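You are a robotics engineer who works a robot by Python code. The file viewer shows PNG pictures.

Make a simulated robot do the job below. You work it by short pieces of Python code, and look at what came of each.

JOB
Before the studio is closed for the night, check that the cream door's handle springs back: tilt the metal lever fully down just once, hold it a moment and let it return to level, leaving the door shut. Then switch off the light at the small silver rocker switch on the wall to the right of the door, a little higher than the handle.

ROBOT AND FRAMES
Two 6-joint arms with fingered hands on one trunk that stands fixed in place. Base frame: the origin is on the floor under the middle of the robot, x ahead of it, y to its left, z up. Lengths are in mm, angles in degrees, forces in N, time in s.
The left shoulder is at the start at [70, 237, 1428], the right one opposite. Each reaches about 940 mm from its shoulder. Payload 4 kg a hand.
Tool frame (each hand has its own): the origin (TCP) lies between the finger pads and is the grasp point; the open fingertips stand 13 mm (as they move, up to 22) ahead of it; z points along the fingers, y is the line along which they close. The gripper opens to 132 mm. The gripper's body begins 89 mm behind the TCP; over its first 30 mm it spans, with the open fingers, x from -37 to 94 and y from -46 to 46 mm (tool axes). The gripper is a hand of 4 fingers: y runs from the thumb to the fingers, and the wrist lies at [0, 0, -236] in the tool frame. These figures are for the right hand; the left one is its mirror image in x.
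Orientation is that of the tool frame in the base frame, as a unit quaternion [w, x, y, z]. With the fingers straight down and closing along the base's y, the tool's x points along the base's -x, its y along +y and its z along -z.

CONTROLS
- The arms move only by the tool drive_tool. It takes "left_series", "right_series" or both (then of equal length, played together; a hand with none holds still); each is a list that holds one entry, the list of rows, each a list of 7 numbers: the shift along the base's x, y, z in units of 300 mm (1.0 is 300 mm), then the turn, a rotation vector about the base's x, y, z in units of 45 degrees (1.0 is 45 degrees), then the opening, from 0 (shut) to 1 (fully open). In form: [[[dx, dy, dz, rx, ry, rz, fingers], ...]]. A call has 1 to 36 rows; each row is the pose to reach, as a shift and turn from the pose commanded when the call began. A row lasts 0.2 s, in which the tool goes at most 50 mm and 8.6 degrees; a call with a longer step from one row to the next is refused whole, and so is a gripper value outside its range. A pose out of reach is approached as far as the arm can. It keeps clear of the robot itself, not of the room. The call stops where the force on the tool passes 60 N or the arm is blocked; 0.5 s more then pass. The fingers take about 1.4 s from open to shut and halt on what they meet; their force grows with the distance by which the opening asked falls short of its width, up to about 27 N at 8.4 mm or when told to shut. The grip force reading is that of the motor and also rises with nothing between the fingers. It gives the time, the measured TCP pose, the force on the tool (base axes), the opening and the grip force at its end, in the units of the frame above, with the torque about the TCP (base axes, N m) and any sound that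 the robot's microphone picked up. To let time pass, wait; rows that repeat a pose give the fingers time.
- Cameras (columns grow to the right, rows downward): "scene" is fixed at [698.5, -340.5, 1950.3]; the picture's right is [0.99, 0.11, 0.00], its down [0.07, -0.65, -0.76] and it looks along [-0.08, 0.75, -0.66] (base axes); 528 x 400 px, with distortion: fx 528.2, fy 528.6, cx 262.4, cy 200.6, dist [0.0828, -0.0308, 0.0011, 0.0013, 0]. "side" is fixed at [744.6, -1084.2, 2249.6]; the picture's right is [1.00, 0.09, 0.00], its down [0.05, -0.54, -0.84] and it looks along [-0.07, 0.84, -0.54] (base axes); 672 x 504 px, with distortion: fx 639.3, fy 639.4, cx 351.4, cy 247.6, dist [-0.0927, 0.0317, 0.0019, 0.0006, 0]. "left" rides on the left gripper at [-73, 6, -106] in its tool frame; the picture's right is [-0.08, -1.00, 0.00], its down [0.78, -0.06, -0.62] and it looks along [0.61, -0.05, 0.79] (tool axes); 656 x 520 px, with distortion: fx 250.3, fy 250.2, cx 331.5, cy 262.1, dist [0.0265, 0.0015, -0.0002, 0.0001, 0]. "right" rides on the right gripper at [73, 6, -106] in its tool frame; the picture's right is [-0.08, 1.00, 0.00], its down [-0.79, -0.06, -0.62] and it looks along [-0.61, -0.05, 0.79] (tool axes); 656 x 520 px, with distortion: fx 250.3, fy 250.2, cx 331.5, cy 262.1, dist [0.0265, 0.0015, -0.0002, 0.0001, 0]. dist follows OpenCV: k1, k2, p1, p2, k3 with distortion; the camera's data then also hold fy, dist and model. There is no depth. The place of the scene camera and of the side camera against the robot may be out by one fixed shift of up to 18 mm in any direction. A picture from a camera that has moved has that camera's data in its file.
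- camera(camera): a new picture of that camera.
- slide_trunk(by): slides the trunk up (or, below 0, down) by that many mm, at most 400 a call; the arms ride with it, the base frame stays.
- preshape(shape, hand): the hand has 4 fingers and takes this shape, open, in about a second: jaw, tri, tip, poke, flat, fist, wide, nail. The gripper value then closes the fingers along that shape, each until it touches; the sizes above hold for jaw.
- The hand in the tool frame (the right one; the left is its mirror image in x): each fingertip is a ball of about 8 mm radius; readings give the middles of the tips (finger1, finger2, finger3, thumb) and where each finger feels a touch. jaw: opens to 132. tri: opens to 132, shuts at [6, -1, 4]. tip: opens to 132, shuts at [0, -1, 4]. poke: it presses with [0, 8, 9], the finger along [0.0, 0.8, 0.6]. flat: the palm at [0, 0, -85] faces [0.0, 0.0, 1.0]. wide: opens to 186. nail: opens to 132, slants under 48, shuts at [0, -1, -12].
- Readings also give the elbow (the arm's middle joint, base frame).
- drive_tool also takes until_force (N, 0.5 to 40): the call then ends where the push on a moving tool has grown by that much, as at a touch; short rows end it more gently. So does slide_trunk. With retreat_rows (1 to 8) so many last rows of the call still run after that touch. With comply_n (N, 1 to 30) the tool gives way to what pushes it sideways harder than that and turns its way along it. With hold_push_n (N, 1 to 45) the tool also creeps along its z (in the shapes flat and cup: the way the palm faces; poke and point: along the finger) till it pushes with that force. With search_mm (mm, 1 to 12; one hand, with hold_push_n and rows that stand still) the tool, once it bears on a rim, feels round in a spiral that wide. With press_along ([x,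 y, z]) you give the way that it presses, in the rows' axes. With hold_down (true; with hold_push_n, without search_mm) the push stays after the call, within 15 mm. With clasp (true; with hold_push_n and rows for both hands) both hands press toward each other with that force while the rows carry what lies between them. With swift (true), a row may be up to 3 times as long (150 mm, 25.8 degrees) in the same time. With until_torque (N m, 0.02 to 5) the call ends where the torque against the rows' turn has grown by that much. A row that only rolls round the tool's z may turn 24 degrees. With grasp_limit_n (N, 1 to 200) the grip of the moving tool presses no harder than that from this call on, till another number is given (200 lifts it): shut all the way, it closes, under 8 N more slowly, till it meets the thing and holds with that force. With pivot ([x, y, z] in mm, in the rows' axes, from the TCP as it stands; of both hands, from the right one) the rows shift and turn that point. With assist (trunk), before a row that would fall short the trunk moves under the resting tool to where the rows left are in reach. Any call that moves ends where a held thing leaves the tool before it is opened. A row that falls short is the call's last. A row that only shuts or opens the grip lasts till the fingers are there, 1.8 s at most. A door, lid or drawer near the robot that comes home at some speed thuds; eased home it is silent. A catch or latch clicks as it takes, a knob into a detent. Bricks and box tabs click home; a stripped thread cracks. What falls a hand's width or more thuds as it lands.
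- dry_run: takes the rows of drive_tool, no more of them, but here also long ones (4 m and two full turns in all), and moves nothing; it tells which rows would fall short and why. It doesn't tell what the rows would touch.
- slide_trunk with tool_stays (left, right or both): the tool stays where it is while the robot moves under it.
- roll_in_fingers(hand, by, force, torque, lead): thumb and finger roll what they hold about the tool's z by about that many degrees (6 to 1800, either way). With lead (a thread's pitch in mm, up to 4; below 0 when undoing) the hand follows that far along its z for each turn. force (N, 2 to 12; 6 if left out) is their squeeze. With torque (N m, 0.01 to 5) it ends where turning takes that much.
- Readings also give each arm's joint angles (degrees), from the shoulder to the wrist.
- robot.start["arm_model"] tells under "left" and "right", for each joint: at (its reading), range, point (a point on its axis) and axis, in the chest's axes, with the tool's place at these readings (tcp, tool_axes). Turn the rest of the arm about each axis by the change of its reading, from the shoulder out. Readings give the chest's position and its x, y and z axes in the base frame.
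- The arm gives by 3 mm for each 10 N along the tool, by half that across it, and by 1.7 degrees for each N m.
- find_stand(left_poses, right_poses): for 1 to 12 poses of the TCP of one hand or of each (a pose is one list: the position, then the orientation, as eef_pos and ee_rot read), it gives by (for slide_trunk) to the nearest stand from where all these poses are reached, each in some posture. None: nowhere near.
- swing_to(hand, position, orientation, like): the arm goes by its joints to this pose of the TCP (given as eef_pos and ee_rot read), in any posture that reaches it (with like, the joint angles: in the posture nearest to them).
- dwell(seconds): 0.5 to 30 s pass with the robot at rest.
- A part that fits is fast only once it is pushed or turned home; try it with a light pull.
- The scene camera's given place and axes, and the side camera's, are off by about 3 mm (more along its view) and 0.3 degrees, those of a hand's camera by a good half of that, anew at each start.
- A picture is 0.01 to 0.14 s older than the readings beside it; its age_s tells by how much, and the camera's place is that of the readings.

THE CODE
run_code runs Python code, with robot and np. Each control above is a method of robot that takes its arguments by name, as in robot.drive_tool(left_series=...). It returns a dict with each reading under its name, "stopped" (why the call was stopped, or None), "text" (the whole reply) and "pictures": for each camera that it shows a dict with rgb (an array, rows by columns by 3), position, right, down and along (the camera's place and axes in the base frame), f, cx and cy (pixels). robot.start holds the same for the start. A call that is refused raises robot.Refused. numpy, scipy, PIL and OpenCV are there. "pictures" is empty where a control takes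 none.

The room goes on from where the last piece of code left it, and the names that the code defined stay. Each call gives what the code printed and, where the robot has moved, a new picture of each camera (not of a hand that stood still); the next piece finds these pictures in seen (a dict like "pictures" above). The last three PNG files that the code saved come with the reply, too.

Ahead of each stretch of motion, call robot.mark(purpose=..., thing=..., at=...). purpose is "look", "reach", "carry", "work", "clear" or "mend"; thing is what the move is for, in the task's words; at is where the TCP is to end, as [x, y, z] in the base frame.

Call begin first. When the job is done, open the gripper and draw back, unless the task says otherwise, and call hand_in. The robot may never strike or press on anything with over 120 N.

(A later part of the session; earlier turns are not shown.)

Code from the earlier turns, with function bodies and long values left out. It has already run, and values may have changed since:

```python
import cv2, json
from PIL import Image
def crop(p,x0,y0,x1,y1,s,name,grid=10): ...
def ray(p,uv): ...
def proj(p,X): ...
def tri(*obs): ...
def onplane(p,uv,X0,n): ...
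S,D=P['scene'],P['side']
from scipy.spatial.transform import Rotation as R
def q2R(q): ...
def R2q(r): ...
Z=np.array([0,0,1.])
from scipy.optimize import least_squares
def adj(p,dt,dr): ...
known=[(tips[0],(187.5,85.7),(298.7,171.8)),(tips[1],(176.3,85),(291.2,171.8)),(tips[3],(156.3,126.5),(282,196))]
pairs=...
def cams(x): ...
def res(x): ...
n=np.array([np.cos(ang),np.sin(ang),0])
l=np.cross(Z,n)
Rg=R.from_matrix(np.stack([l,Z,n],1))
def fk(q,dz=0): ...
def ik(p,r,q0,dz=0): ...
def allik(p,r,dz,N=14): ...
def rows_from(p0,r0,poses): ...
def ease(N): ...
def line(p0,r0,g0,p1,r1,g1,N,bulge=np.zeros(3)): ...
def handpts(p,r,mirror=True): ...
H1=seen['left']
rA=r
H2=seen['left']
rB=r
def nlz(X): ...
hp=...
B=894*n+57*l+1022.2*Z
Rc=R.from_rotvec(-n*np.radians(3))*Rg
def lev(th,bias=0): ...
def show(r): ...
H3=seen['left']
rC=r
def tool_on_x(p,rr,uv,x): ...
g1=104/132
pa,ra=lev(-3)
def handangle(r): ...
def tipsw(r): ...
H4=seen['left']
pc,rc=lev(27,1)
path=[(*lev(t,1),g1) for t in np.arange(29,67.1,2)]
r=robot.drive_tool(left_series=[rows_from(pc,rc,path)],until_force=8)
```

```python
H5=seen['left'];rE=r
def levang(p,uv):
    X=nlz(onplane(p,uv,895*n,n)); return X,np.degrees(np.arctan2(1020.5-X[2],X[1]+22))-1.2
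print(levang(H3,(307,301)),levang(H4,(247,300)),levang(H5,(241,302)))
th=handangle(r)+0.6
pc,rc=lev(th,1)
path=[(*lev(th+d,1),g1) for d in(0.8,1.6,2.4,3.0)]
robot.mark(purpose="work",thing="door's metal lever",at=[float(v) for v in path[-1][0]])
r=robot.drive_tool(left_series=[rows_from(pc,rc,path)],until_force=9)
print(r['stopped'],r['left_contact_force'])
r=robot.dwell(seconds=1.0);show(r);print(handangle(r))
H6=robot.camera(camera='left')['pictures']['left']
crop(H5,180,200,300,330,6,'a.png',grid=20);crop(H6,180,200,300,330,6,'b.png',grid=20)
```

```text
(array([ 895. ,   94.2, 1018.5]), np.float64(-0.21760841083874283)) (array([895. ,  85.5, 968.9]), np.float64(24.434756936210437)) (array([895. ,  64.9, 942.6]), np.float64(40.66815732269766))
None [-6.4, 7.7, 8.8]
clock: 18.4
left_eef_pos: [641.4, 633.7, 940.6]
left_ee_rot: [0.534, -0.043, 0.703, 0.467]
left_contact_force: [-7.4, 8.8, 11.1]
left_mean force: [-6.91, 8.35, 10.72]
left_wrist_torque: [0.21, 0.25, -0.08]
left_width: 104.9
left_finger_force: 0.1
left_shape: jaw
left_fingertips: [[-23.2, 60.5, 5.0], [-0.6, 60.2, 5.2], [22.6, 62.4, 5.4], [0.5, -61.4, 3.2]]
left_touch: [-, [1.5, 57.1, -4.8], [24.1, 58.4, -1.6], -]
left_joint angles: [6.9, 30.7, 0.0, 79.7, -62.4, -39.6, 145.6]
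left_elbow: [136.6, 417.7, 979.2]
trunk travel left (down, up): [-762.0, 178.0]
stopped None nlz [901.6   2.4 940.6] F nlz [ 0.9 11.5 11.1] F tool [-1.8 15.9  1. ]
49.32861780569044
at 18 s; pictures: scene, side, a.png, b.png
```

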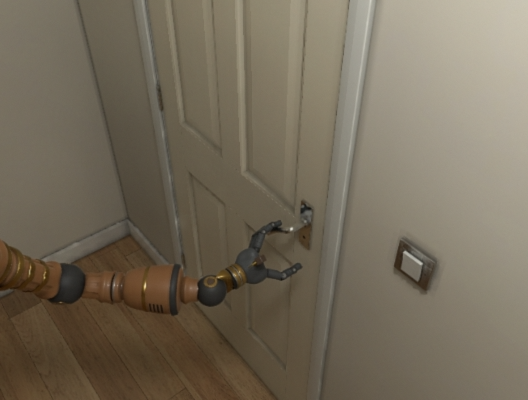

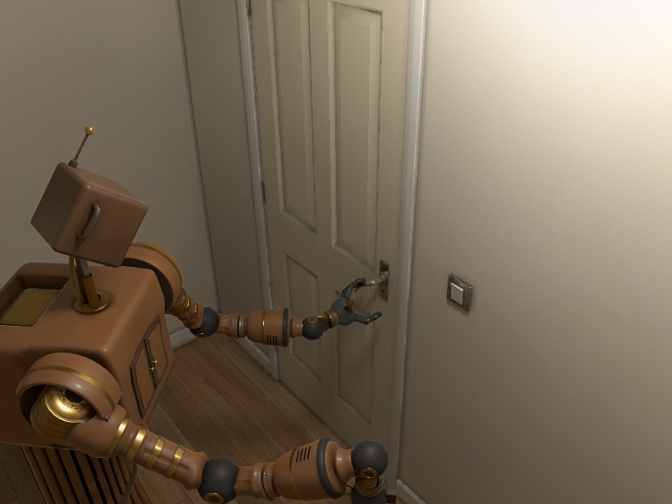

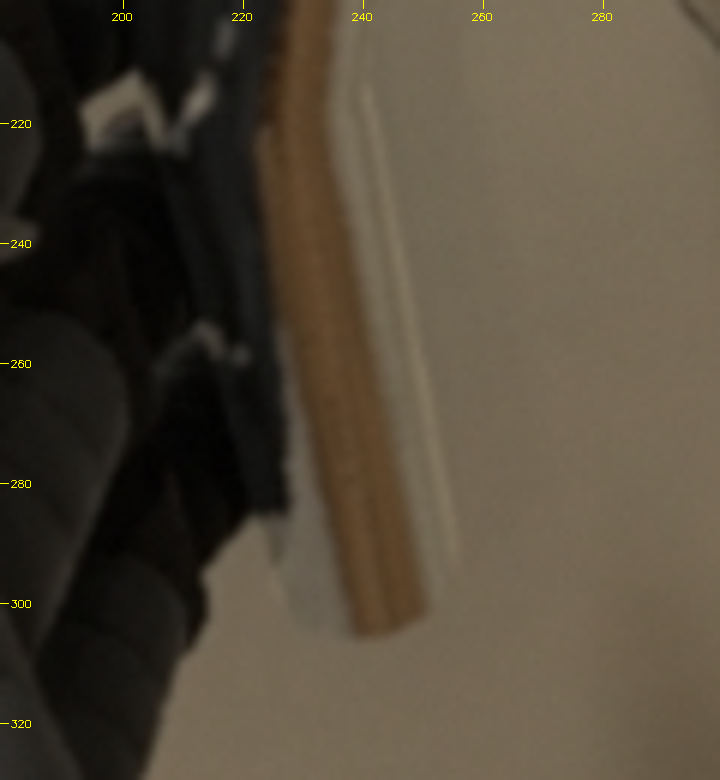

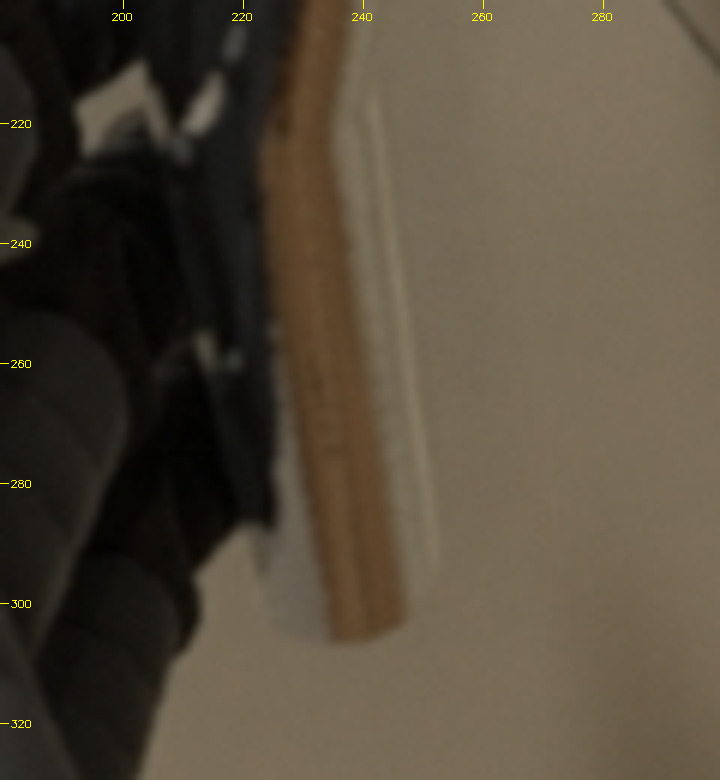

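```python
print(levang(H6,(237.5,303)))
th0=th+3.0
pc,rc=lev(th0,1)
path=[(*lev(th0+(-6-th0)*s,1),g1) for s in ease(12)]
robot.mark(purpose="work",thing="door's metal lever",at=[float(v) for v in path[-1][0]])
r=robot.drive_tool(left_series=[rows_from(pc,rc,path)]);show(r);print(handangle(r))
```

```text
(array([895. ,  66.2, 941.4]), np.float64(40.69336266082959))
clock: 21.2
left_eef_pos: [598.7, 676.9, 988.2]
left_ee_rot: [0.254, 0.295, 0.642, 0.661]
left_contact_force: [-0.3, -1.0, 0.0]
left_wrist_torque: [-0.02, -0.04, -0.02]
left_width: 103.6
left_finger_force: 0.1
left_shape: jaw
left_fingertips: [[-23.2, 60.5, 5.0], [-0.6, 60.2, 5.2], [23.2, 60.7, 5.2], [0.5, -61.4, 3.2]]
left_joint angles: [-2.6, 44.9, 0.0, 90.4, -47.6, -44.7, 89.8]
left_elbow: [92.2, 489.6, 1025.6]
left joints allow a turn about the tool's z of: [260.0, -80.0]
trunk travel left (down, up): [-762.0, 178.0]
heard: thud
stopped None nlz [901.5  63.2 988.2] F nlz [-0.9 -0.5  0. ] F tool [-0.5  0.  -0.9]
-6.6585382538179925
at 21 s; pictures: scene, left, side
```

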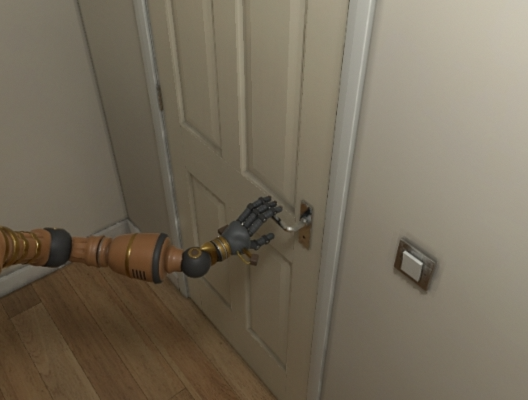

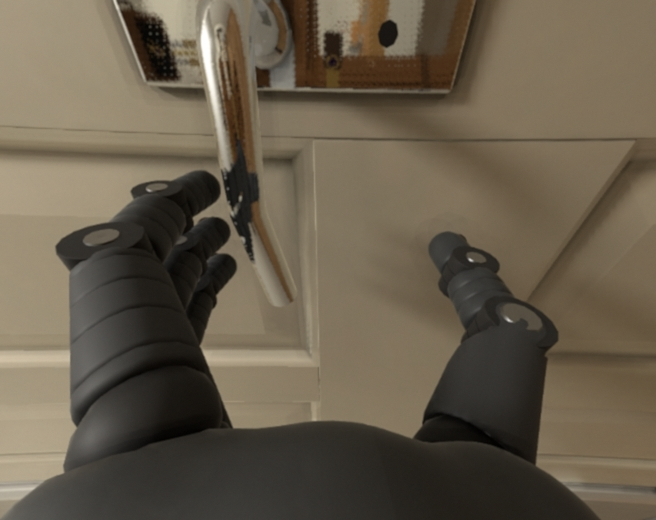

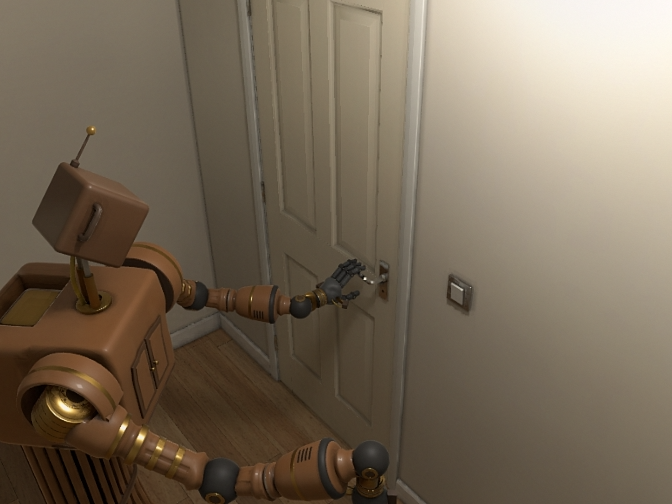

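```python
H7=seen['left'];rF=r
print('lever',levang(H7,(282,301)))
for k,uv,X in(('key',(388,33),(944.8,-21.7,966.1)),('pl_tl',(148,85),(945,-2.1,1078.9)),('pl_bl',(452,92),(945.9,-1.7,932.1))):
    W=X[0]*n+X[1]*l+X[2]*Z;print(k,proj(H7,W),uv)
def W(a): return a[0]*n+a[1]*l+a[2]*Z
known2=list(known)+[(W((945.2,-21.7,966)),*pairs['key']),(W((946,-41.1,932.4)),(308.3,249.3),(387,301.3)),(W((946,-2,1078.8)),(301.2,200.8),(380.3,260))]
t=tipsw(rB)
names=[k for k in pairs if k[0] in 'rs' and k!='root']+['corner','jamb']
extra=[(X,uv) for rr,obs in((rA,[(233,165.5),(226.5,160.3),(220.7,155.3),(229,210.3)]),(rB,[(234.5,215.3),(228.5,210),(223.3,205),(230.5,253)])) for X,uv in zip(tipsw(rr),obs)]
def res(x):
    s,d=cams(x); r=list(x[:3]/10)+list(x[3:6]/3)+list(x[6:9]/.25)+list(x[9:12]/3)+list(x[12:15]/.25)
    for X,a,b in known2: r+=list((proj(s,X)[0]-a)/.6)+list((proj(d,X)[0]-b)/.6)
    for X,a in extra: r+=list((proj(s,X)[0]-a)/1.0)
    for i,nm in enumerate(names):
        X=x[15+3*i:18+3*i];a,b=pairs[nm]; r+=list((proj(s,X)[0]-a)/.7)+list((proj(d,X)[0]-b)/.7)
        if nm in('corner','jamb'): r.append(X[2]/8)
    return np.array(r)
x0=np.concatenate([np.zeros(15)]+[tri((S,pairs[k][0]),(D,pairs[k][1]))[0] for k in names])
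sol=least_squares(res,x0); print(np.round(sol.x[:15],2).tolist(),sol.cost)
S2,D2=cams(sol.x)
for i,nm in enumerate(names): print(nm,nlz(sol.x[15+3*i:18+3*i]))
a=np.asarray(seen['scene']['rgb']).astype(float);b=np.asarray(S['rgb']).astype(float)
Image.fromarray(np.clip(np.abs(a-b)*6,0,255).astype(np.uint8)).resize((1056,800)).save('a.png')
```

```text
lever (array([ 895. ,   96.2, 1016.1]), np.float64(0.9405940683197522))
key [[384.9  31.6]] (388, 33)
pl_tl [[143.5  80.8]] (148, 85)
pl_bl [[447.5  89. ]] (452, 92)
[-5.77, 0.99, 2.87, -0.35, -0.13, 1.39, -0.39, 0.14, 0.13, -0.17, 0.22, -1.13, -0.11, 0.18, -0.05] 9.022206114498827
rtl [ 929.6 -322.7 1171.6]
rtr [ 929.3 -367.1 1171.8]
rbl [ 933.9 -323.9 1118.9]
rbr [ 936.3 -366.3 1116.9]
stl [ 938.2 -304.7 1188.3]
str [ 940.9 -386.6 1187.9]
sbl [ 940.  -303.5 1104.8]
sbr [ 945.6 -384.1 1097.6]
corner [ 918.6 1247.1   -0.3]
jamb [935.9 707.8  -0.2]
at 21 s; pictures: a.png
```

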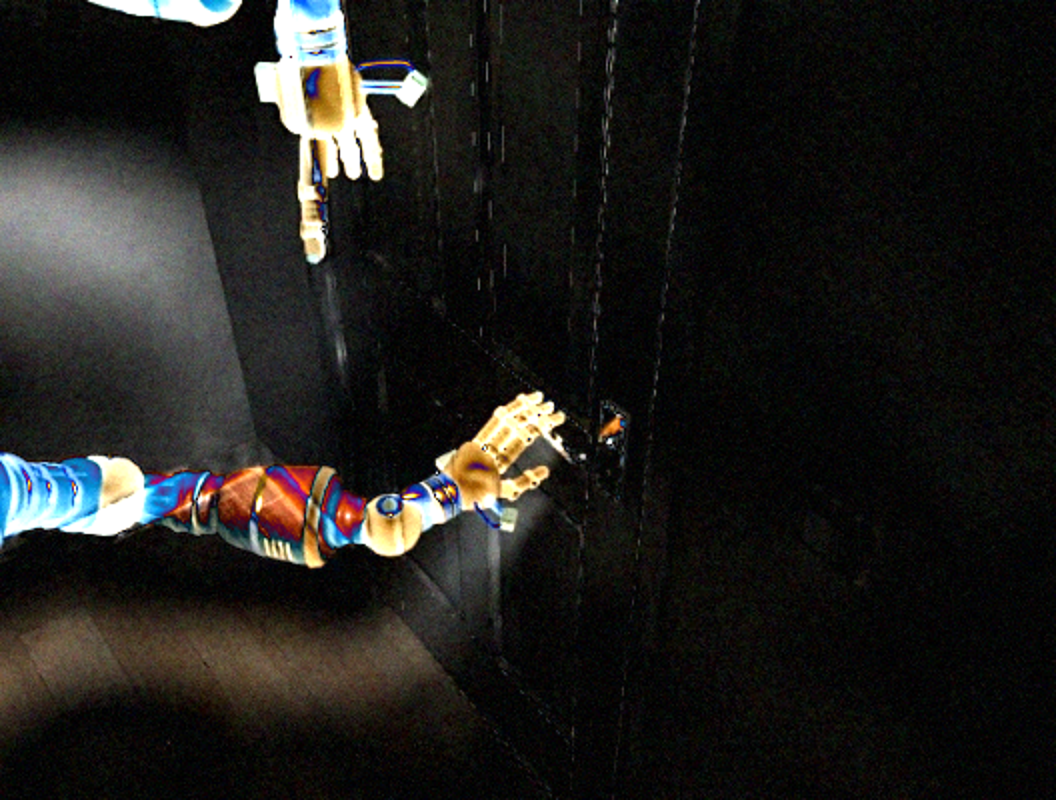

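```python
pc,rc=lev(-6,1)
pw=W((825,45,1000))
path=[(pc+W((-76*s,-18*s**2.5,12*s**2)),R.from_rotvec((Rg*rc.inv()).as_rotvec()*s*s)*rc,g1) for s in ease(4)]
robot.mark(purpose="clear",thing="door's metal lever",at=[float(v) for v in path[-1][0]])
r=robot.drive_tool(left_series=[rows_from(pc,rc,path)]);print(r['stopped'],r['left_contact_force'])
robot.mark(purpose="reach",thing="silver rocker switch",at=[float(v) for v in W((850,-345,1155))])
r=robot.preshape(shape="poke",hand="left");show(r)
```

```text
None [0.1, 0.7, -0.2]
clock: 24.1
left_eef_pos: [559.7, 610.1, 1001.1]
left_ee_rot: [0.274, 0.277, 0.648, 0.654]
left_contact_force: [0.4, -1.0, -0.1]
left_wrist_torque: [0.0, -0.03, -0.01]
left_width: 0.0
left_finger_force: 0.0
left_shape: poke
left_fingertips: [[-22.5, 9.9, -31.8], [0.3, 11.1, -28.7], [22.1, 9.8, -32.2], [0.1, 3.4, 5.2]]
left_joint angles: [-11.4, 44.6, 0.0, 105.6, -47.0, -55.1, 90.0]
left_elbow: [50.4, 487.8, 1022.6]
trunk travel left (down, up): [-762.0, 178.0]
stopped None nlz [ 826.8   42.9 1001.1] F nlz [-0.4 -1.  -0.1] F tool [-1.  -0.1 -0.4]
at 24 s; pictures: scene, left, side
```

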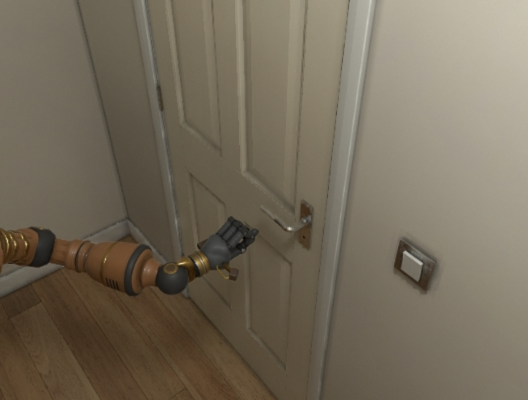

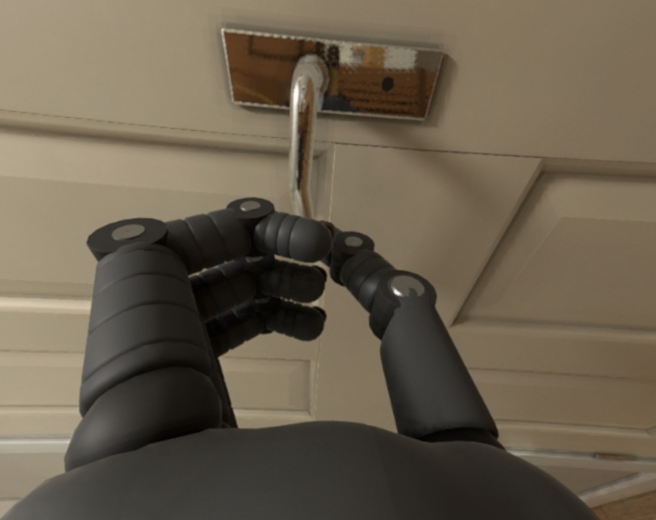

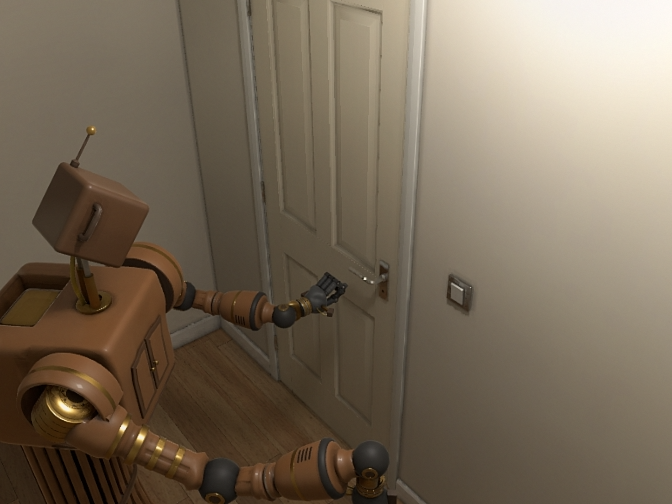

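```python
H8=seen['left']
for k,uv,X in(('key',(388,84),(944.8,-21.7,966.1)),('pl_tl',(233,102),(945,-2.1,1078.9)),('pl_bl',(425,120),(945.9,-1.7,932.1))):
    print(k,proj(H8,W(X)),uv)
pc=np.array(r['left_eef_pos']);rc=q2R(r['left_ee_rot'])
Rs=R.from_rotvec(l*np.radians(5))*Rg
thumb=np.array([0.1,3.4,5.2])
ps=W((856,-345,1160))-Rs.apply(thumb)
path=line(pc,rc,0,ps,Rs,0,12,bulge=-10*n)
print(robot.dry_run(left_series=[rows_from(pc,rc,path+[(ps+40*n,Rs,0),(ps+80*n,Rs,0)])])['text'])
q=np.array(r['left_joint angles'])
for p,rr,g in path+[(ps+80*n,Rs,0)]:
    q,e=ik(p,rr,q,-150);print(q,round(e,1),fk(q,-150)[2][3])
```

```text
key [[384.5  86.4]] (388, 84)
pl_tl [[231.7 104.7]] (233, 102)
pl_bl [[421.9 121.4]] (425, 120)
every row is in reach
left fingertips at the last pose, as now bent (base frame): [[898.0, 368.0, 1170.0], [884.0, 386.0, 1170.0], [866.0, 400.0, 1170.0], [908.0, 409.0, 1160.0]]
[ -8.2  41.5   0.  106.2 -46.2 -54.9  84.8] 0.0 [  63.3  473.9 1008.5]
[ -3.8  36.8   0.  106.4 -45.6 -54.7  78. ] 0.0 [ 82.7 451.1 990.2]
[  1.3  31.1   0.  106.1 -45.6 -54.5  70.5] 0.0 [108.9 421.5 972.5]
[  6.9  24.8   0.  105.  -46.4 -54.3  63.3] 0.0 [140.8 386.7 959.4]
[ 12.7  18.4   0.  102.7 -48.1 -54.1  57.1] 0.0 [175.9 349.6 953.8]
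[ 18.5  12.4   0.   99.4 -50.6 -53.9  52.5] 0.0 [211.5 313.5 956.7]
[ 24.3   7.2   0.   95.  -53.7 -53.8  49.8] 0.0 [245.2 281.3 967.3]
[ 29.8   2.9   0.   89.7 -57.1 -53.7  48.9] 0.0 [275.8 254.6 983.7]
[ 35.2  -0.4   0.   83.7 -60.4 -53.8  49.4] 0.0 [ 302.7  233.8 1003.8]
[ 40.2  -2.8   0.   77.4 -63.4 -54.   50.9] 0.0 [ 325.5  218.6 1025.4]
[ 44.6  -4.5   0.   71.4 -65.9 -54.2  52.9] 0.0 [ 343.8  208.  1046.4]
[ 48.2  -5.6   0.   66.2 -67.7 -54.4  54.9] 0.0 [ 357.3  201.3 1064.3]
[ 60.6   0.4   0.   42.6 -70.1 -47.5  66.9] 0.0 [ 398.   239.1 1129.9]
at 24 s; pictures: scene, side
```

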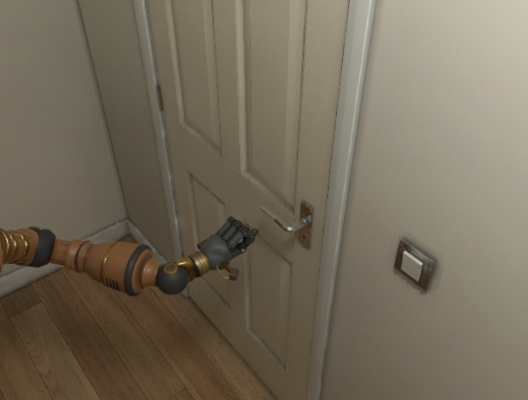

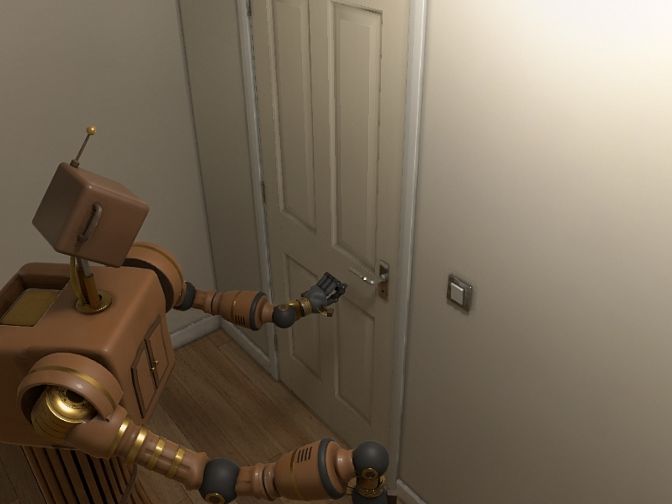

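```python
robot.mark(purpose="reach",thing="silver rocker switch",at=[float(v) for v in ps])
r=robot.drive_tool(left_series=[rows_from(pc,rc,path)]);show(r)
```

```text
clock: 27.1
left_eef_pos: [846.7, 349.0, 1157.5]
left_ee_rot: [0.259, 0.284, 0.68, 0.624]
left_contact_force: [-0.2, -0.6, 0.2]
left_wrist_torque: [-0.02, 0.03, 0.01]
left_width: 0.0
left_finger_force: 0.0
left_shape: poke
left_fingertips: [[-23.0, 11.2, -32.7], [-0.1, 11.0, -32.3], [23.5, 10.3, -33.7], [0.2, -0.1, 2.5]]
left_joint angles: [48.0, -6.0, 0.0, 66.4, -68.5, -54.7, 55.1]
left_elbow: [358.5, 198.5, 1062.9]
left joints allow a turn about the tool's z of: [220.0, -110.0]
trunk travel left (down, up): [-762.0, 178.0]
stopped None nlz [ 848.5 -344.5 1157.5] F nlz [-0.6 -0.3  0.2] F tool [-0.3  0.2 -0.6]
at 27 s; pictures: scene, left, side
```

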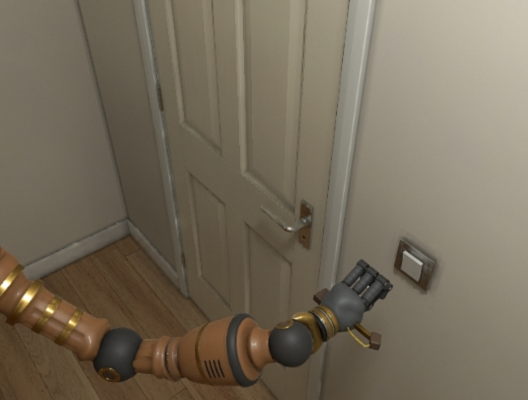

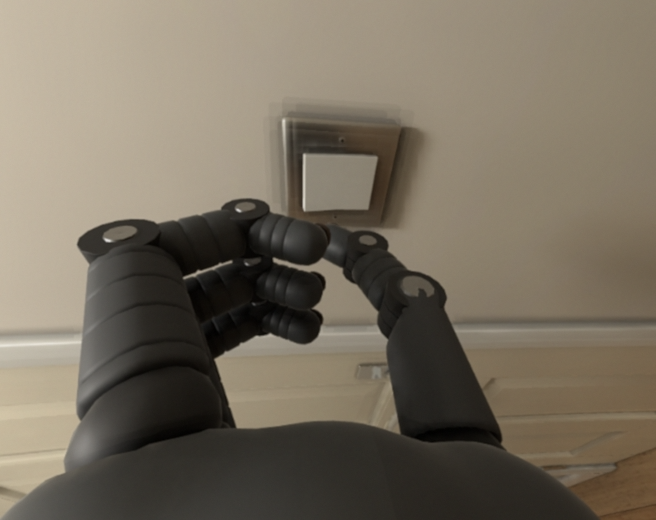

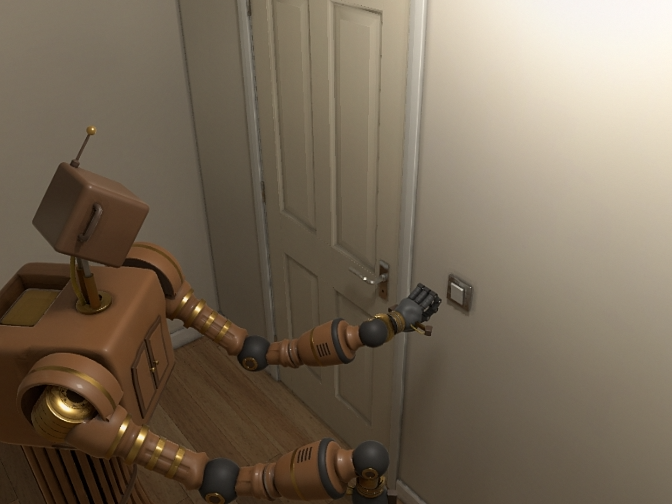

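```python
H9=robot.camera(camera='left')['pictures']['left']
crop(H9,265,100,425,250,6,'a.png',grid=10)
for k,uv in(('rtl',(303.5,211)),('rtr',(303,153.5)),('rbl',(367.5,210)),('rbr',(377.5,156)),('str',(282,118)),('sbr',(402,126)),('sbl',(381,225))):
    X,e=tri((H9,uv),(S2,pairs[k][0]),(D2,pairs[k][1]));print(k,nlz(X),e)
print(nlz(tipsw(r)[3]))
```

```text
rtl [ 930.2 -322.  1171. ] [0.7, 0.3, 0.7]
rtr [ 929.4 -366.6 1171.4] [0.5, 0.8, 0.6]
rbl [ 936.3 -321.8 1116.2] [0.9, 0.7, 0.6]
rbr [ 937.6 -365.2 1115.5] [0.4, 0.4, 0.1]
str [ 942.8 -385.2 1185.9] [0.5, 0.6, 0.1]
sbr [ 944.8 -384.8 1099. ] [0.5, 0.7, 0.8]
sbl [ 945.8 -299.8 1098.2] [1.0, 0.5, 1.4]
[ 851.  -344.3 1157.2]
at 27 s; pictures: a.png
```

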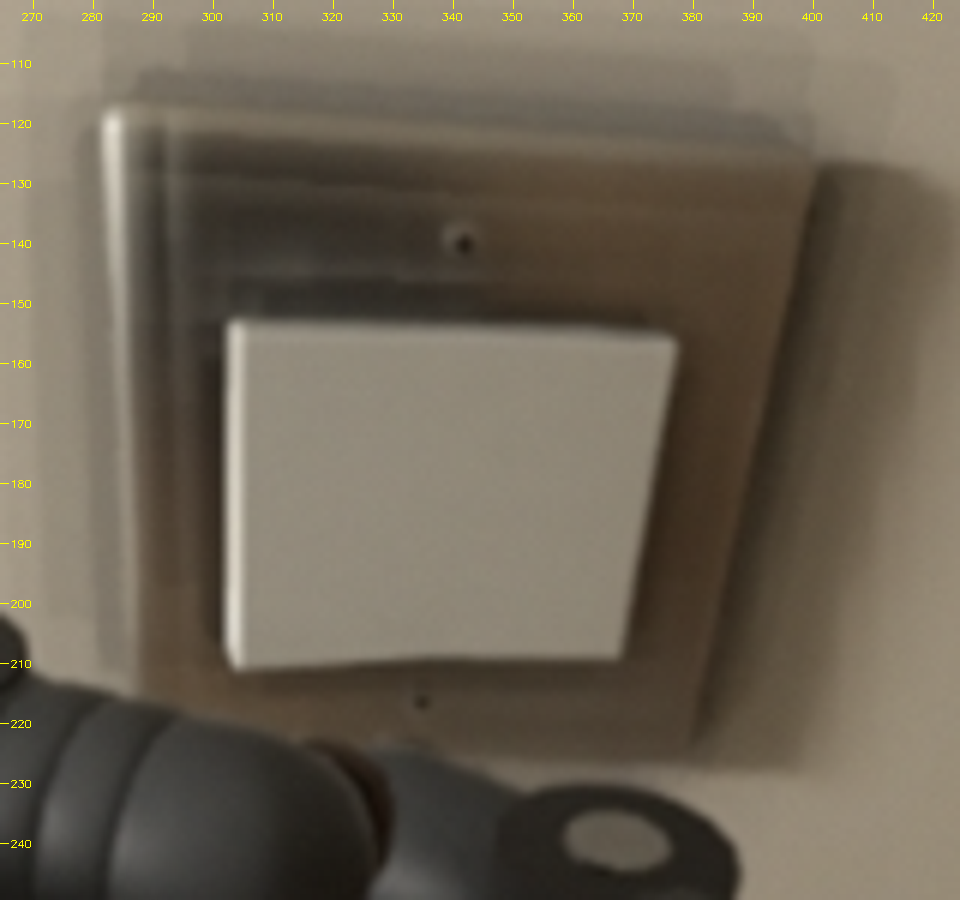

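```python
t0=tipsw(r)[3]
d=W((914,-344.3,1161))-t0
pc=np.array(r['left_eef_pos'])
robot.mark(purpose="reach",thing="silver rocker switch",at=[float(v) for v in pc+d])
r=robot.drive_tool(left_series=[[[*(d*s/300),0,0,0,0] for s in ease(4)]]);print(r['stopped'],r['left_contact_force'],nlz(tipsw(r)[3]))
pc=np.array(r['left_eef_pos'])
if r['stopped'] is None and np.linalg.norm(r['left_contact_force'])<2.5:
    robot.mark(purpose="work",thing="silver rocker switch",at=[float(v) for v in pc+17*n])
    r=robot.drive_tool(left_series=[[[*(n*s/300),0,0,0,0] for s in(4,7,9,11,13,15,17,19,21,23)]],until_force=7)
show(r);print(nlz(tipsw(r)[3]))
```

```text
None [0.0, -0.8, 1.2] [ 912.5 -343.8 1159.3]
clock: 30.4
left_eef_pos: [899.2, 399.8, 1161.0]
left_ee_rot: [0.261, 0.283, 0.681, 0.623]
left_contact_force: [-2.9, -1.6, 0.6]
left_wrist_torque: [-0.02, 0.01, -0.05]
left_width: 0.0
left_finger_force: 0.0
left_shape: poke
left_fingertips: [[-23.0, 11.2, -32.7], [-0.1, 11.0, -32.3], [23.5, 10.3, -33.7], [-0.2, 0.8, 2.6]]
left_touch: [-, -, -, [2.4, 3.8, 14.2]]
left_joint angles: [59.4, -0.1, 0.0, 45.4, -69.2, -48.8, 65.3]
left_elbow: [393.9, 233.2, 1122.4]
left joints allow a turn about the tool's z of: [230.0, -100.0]
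trunk travel left (down, up): [-762.0, 178.0]
heard: click
stopped in row 7 (left hand): the force on the tool changed by as much as was asked; the commanded pose now lies on the row's line, as far along as the tool got
stopped stopped in row 7 (left hand): the force on the tool changed by as much as was asked; the commanded pose now lies on the row's line, as far along as the tool got nlz [ 921.6 -345.1 1161. ] F nlz [-3.2  0.9  0.6] F tool [ 0.9  0.3 -3.2]
[ 924.2 -345.3 1161.6]
at 30 s; pictures: scene, left, side
```

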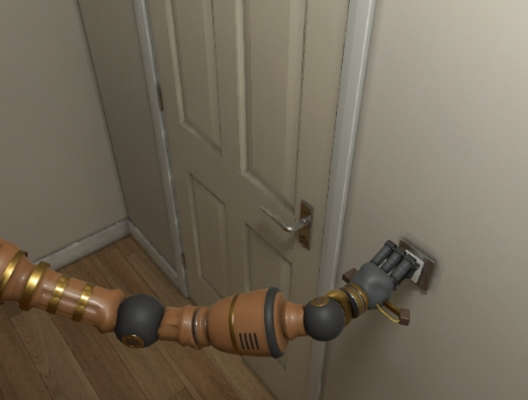

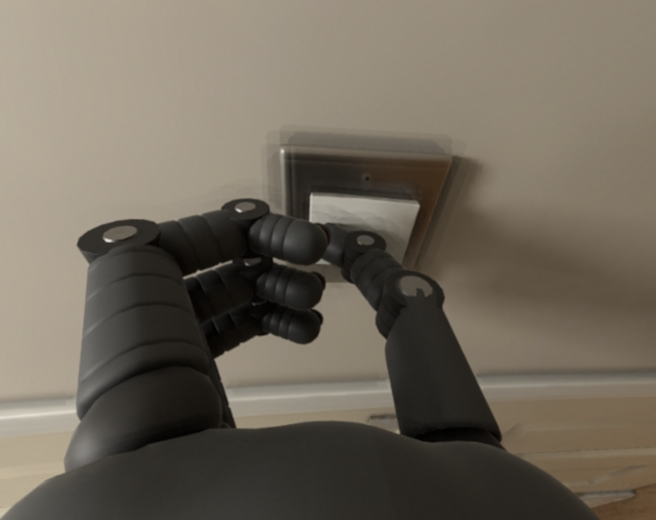

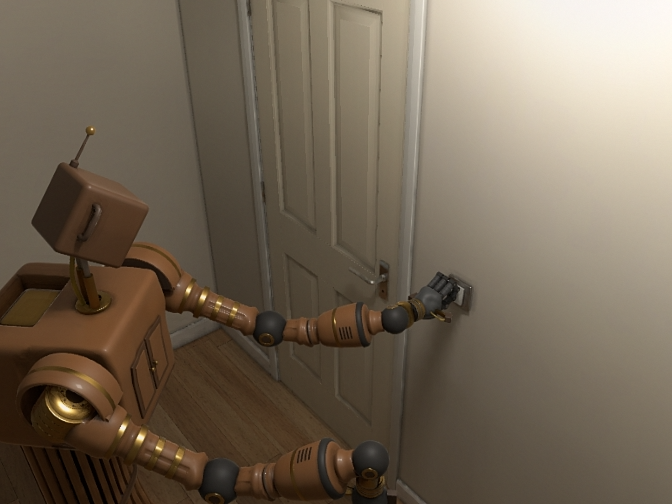

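```python
H10=seen['left']
crop(H10,265,130,465,300,5,'a.png',grid=10)
for nm,X in(('top old',(929.4,-366.6,1171.4)),('top flipped',(937.6,-366.6,1171.4)),('bot old',(937.6,-366,1115.5)),('bot flipped',(929.4,-366,1115.5)),('plate tr',(942.8,-385.2,1185.9)),('plate br',(944.8,-384.8,1099))):
    print(nm,proj(H10,W(X)))
print([np.asarray(p['rgb'])[20:150,440:520].mean() for p in(S,seen['scene'])],[np.asarray(p['rgb'])[20:200,480:660].mean() for p in(D,seen['side'])])
```

```text
top old [[310.2 201.2]]
top flipped [[309.8 194. ]]
bot old [[415.9 199.1]]
bot flipped [[421.6 206.1]]
plate tr [[279.1 149.7]]
plate br [[453.  159.2]]
[np.float64(168.63301282051282), np.float64(165.48169871794872)] [np.float64(207.54559670781893), np.float64(206.89216049382716)]
at 30 s; pictures: a.png
```

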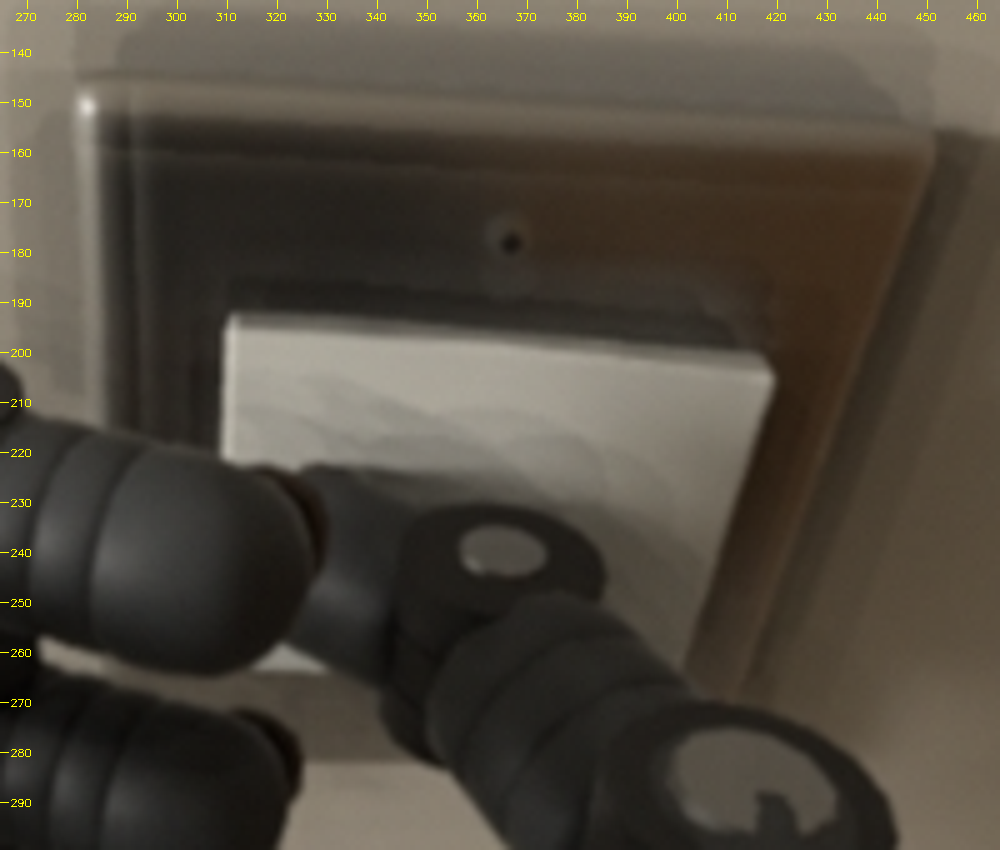

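```python
pc=np.array(r['left_eef_pos'])
ds=[W((-150*s,20*s*s,0)) for s in ease(6)]
robot.mark(purpose="clear",thing="silver rocker switch",at=[float(v) for v in pc+ds[-1]])
r=robot.drive_tool(left_series=[[[*(d/300),0,0,0,0] for d in ds]]);print(r['stopped'],r.get('heard'))
r=robot.preshape(shape="jaw",hand="left");show(r)
Sf=robot.camera(camera='scene')['pictures']['scene'];Hf=robot.camera(camera='left')['pictures']['left']
def pair(box,s,name):
    x0,y0,x1,y1=box
    ims=[np.array(Image.fromarray(np.asarray(p['rgb']).astype(np.uint8)[y0:y1,x0:x1]).resize(((x1-x0)*s,(y1-y0)*s),Image.BICUBIC)) for p in(S,Sf)]
    Image.fromarray(np.hstack(ims)).save(name)
pair((380,225,450,300),8,'a.png');pair((245,180,345,265),6,'b.png')
a=np.asarray(Sf['rgb']).astype(float);b=np.asarray(S['rgb']).astype(float)
Image.fromarray(np.clip(np.abs(a-b)*6,0,255).astype(np.uint8)).resize((1056,800)).save('c.png')
```

```text
None None
clock: 33.0
left_eef_pos: [779.8, 311.5, 1159.2]
left_ee_rot: [0.26, 0.283, 0.682, 0.622]
left_contact_force: [0.1, -0.4, 0.4]
left_wrist_torque: [0.02, -0.02, 0.0]
left_width: 131.8
left_finger_force: 0.0
left_shape: jaw
left_fingertips: [[-23.1, 73.0, 5.2], [-0.2, 73.1, 5.8], [23.4, 72.6, 5.3], [0.3, -66.6, 7.9]]
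left_joint angles: [37.6, -12.5, 0.0, 85.1, -69.7, -57.9, 45.7]
left_elbow: [309.7, 159.7, 1021.4]
trunk travel left (down, up): [-762.0, 178.0]
stopped None nlz [ 774.5 -324.4 1159.2] F nlz [-0.2 -0.4  0.4] F tool [-0.4  0.4 -0.2]
at 33 s; pictures: scene, left, side, a.png, b.png, c.png
```

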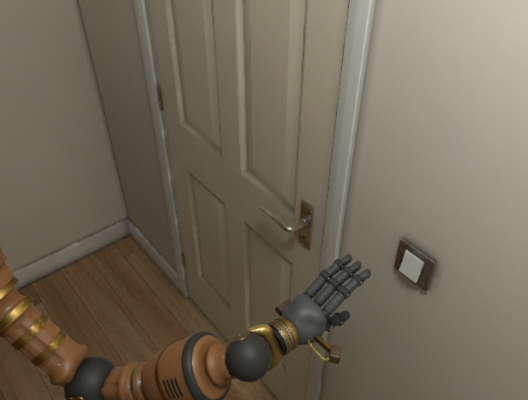

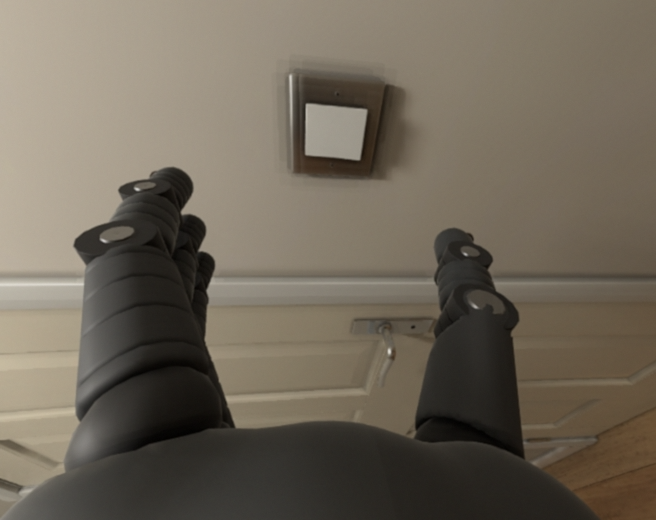

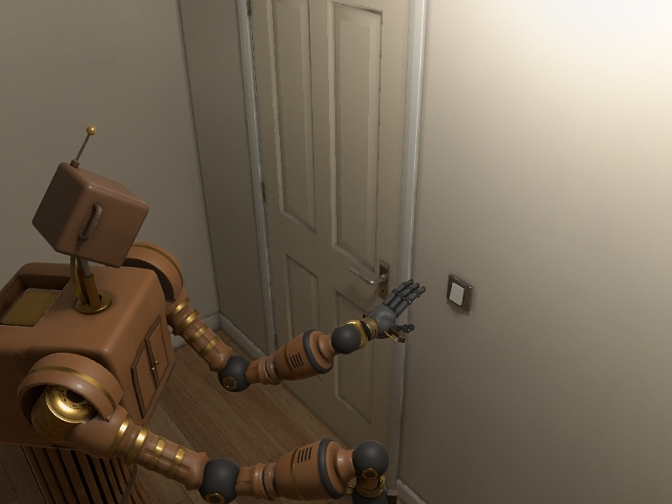

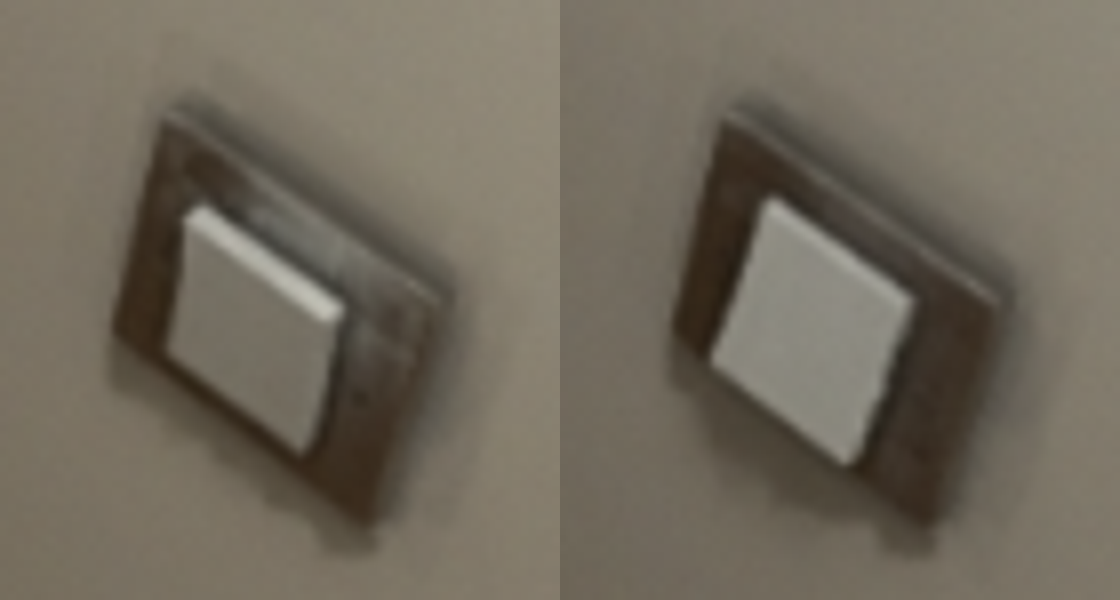

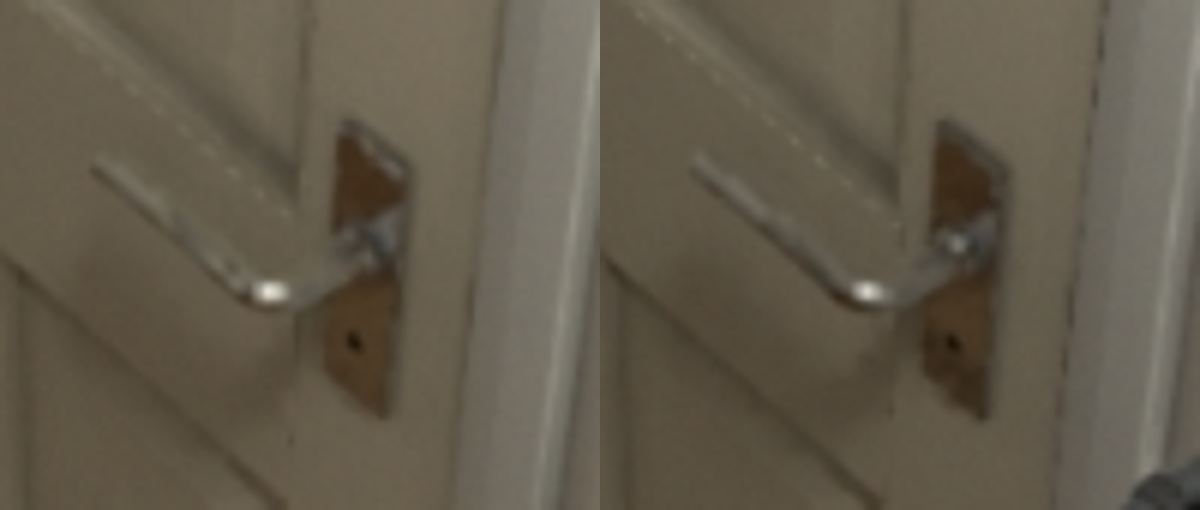

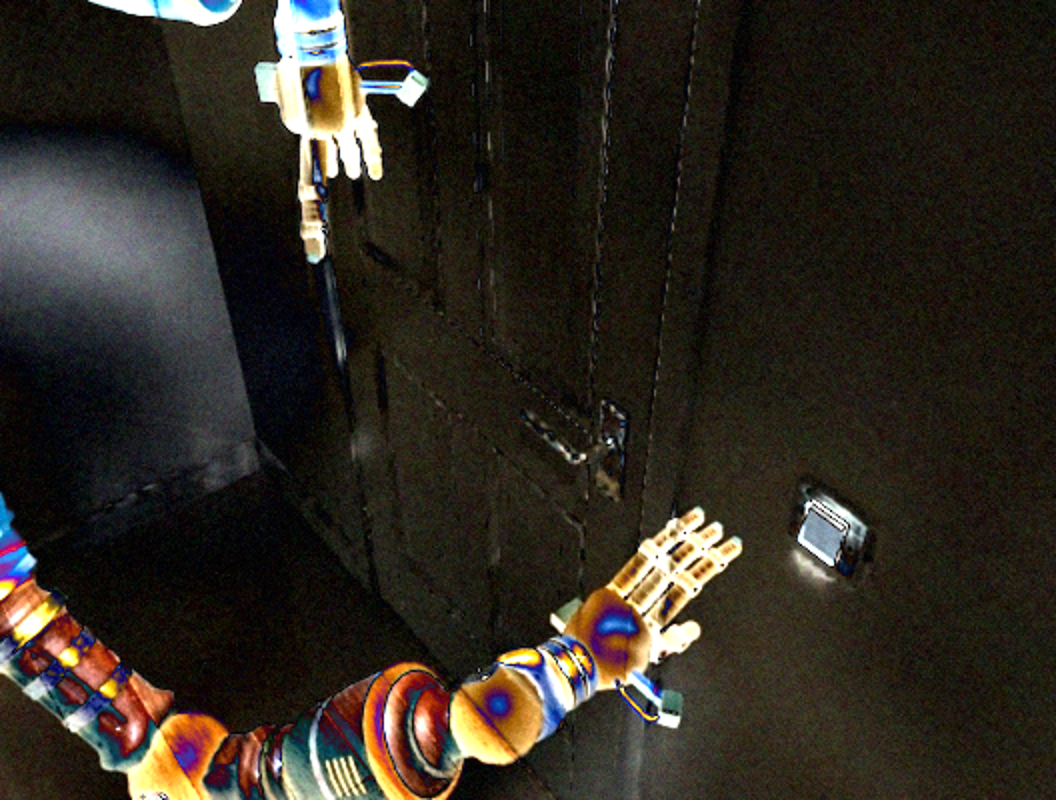

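```python
def shift(box):
    x0,y0,x1,y1=box
    g=[cv2.GaussianBlur(np.asarray(p['rgb']).astype(np.float32).mean(2),(0,0),1)[y0:y1,x0:x1].copy() for p in(S,Sf)]
    w=np.eye(2,3,dtype=np.float32)
    cc,w=cv2.findTransformECC(g[0],g[1],w,cv2.MOTION_TRANSLATION,(3,200,1e-7),None,1)
    return np.round(w[:,2],2).tolist(),round(cc,3)
print('door panel',shift((232,120,305,195)),'keyhole',shift((299,231,308,242)),'lever tip',shift((254,200,275,218)),'corner (fixed)',shift((100,205,150,260)))
X=W((945,-22,966));print('px per mm outward',(proj(S2,X-10*n)-proj(S2,X)).round(2).tolist(),'/10')
```

```text
Traceback (most recent call last):
  File "code27", line 8, in <module>
    print('door panel',shift((232,120,305,195)),'keyhole',shift((299,231,308,242)),'lever tip',shift((254,200,275,218)),'corner (fixed)',shift((100,205,150,260)))
                                                          ~~~~~^^^^^^^^^^^^^^^^^^^
  File "code27", line 6, in shift
    cc,w=cv2.findTransformECC(g[0],g[1],w,cv2.MOTION_TRANSLATION,(3,200,1e-7),None,1)
         ~~~~~~~~~~~~~~~~~~~~^^^^^^^^^^^^^^^^^^^^^^^^^^^^^^^^^^^^^^^^^^^^^^^^^^^^^^^^
cv2.error: OpenCV(4.12.0) /io/opencv/modules/video/src/ecc.cpp:589: error: (-7:Iterations do not converge) The algorithm stopped before its convergence. The correlation is going to be minimized. Images may be uncorrelated or non-overlapped in function 'findTransformECC'
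at 33 s; pictures: none, as the robot has not moved
```

```python
for nm,b in(('door panel',(232,120,305,195)),('lower panel',(240,235,292,290)),('plate',(293,195,320,255)),('corner (fixed)',(100,205,150,260))):
    try: print(nm,shift(b))
    except Exception as ex: print(nm,'no fit')
X=W((945,-22,966));print('px per 10 mm outward',(proj(S2,X-10*n)-proj(S2,X)).round(2).tolist())
```

```text
door panel ([-0.18000000715255737, 0.03999999910593033], 0.966)
lower panel ([-0.23000000417232513, 0.12999999523162842], 0.862)
plate ([-0.3400000035762787, 0.10000000149011612], 0.94)
corner (fixed) ([0.5799999833106995, 0.1899999976158142], 0.959)
px per 10 mm outward [[-2.87, 1.69]]
at 33 s; pictures: none, as the robot has not moved
```

Request:
hand_in()

```text
Handed in.
```

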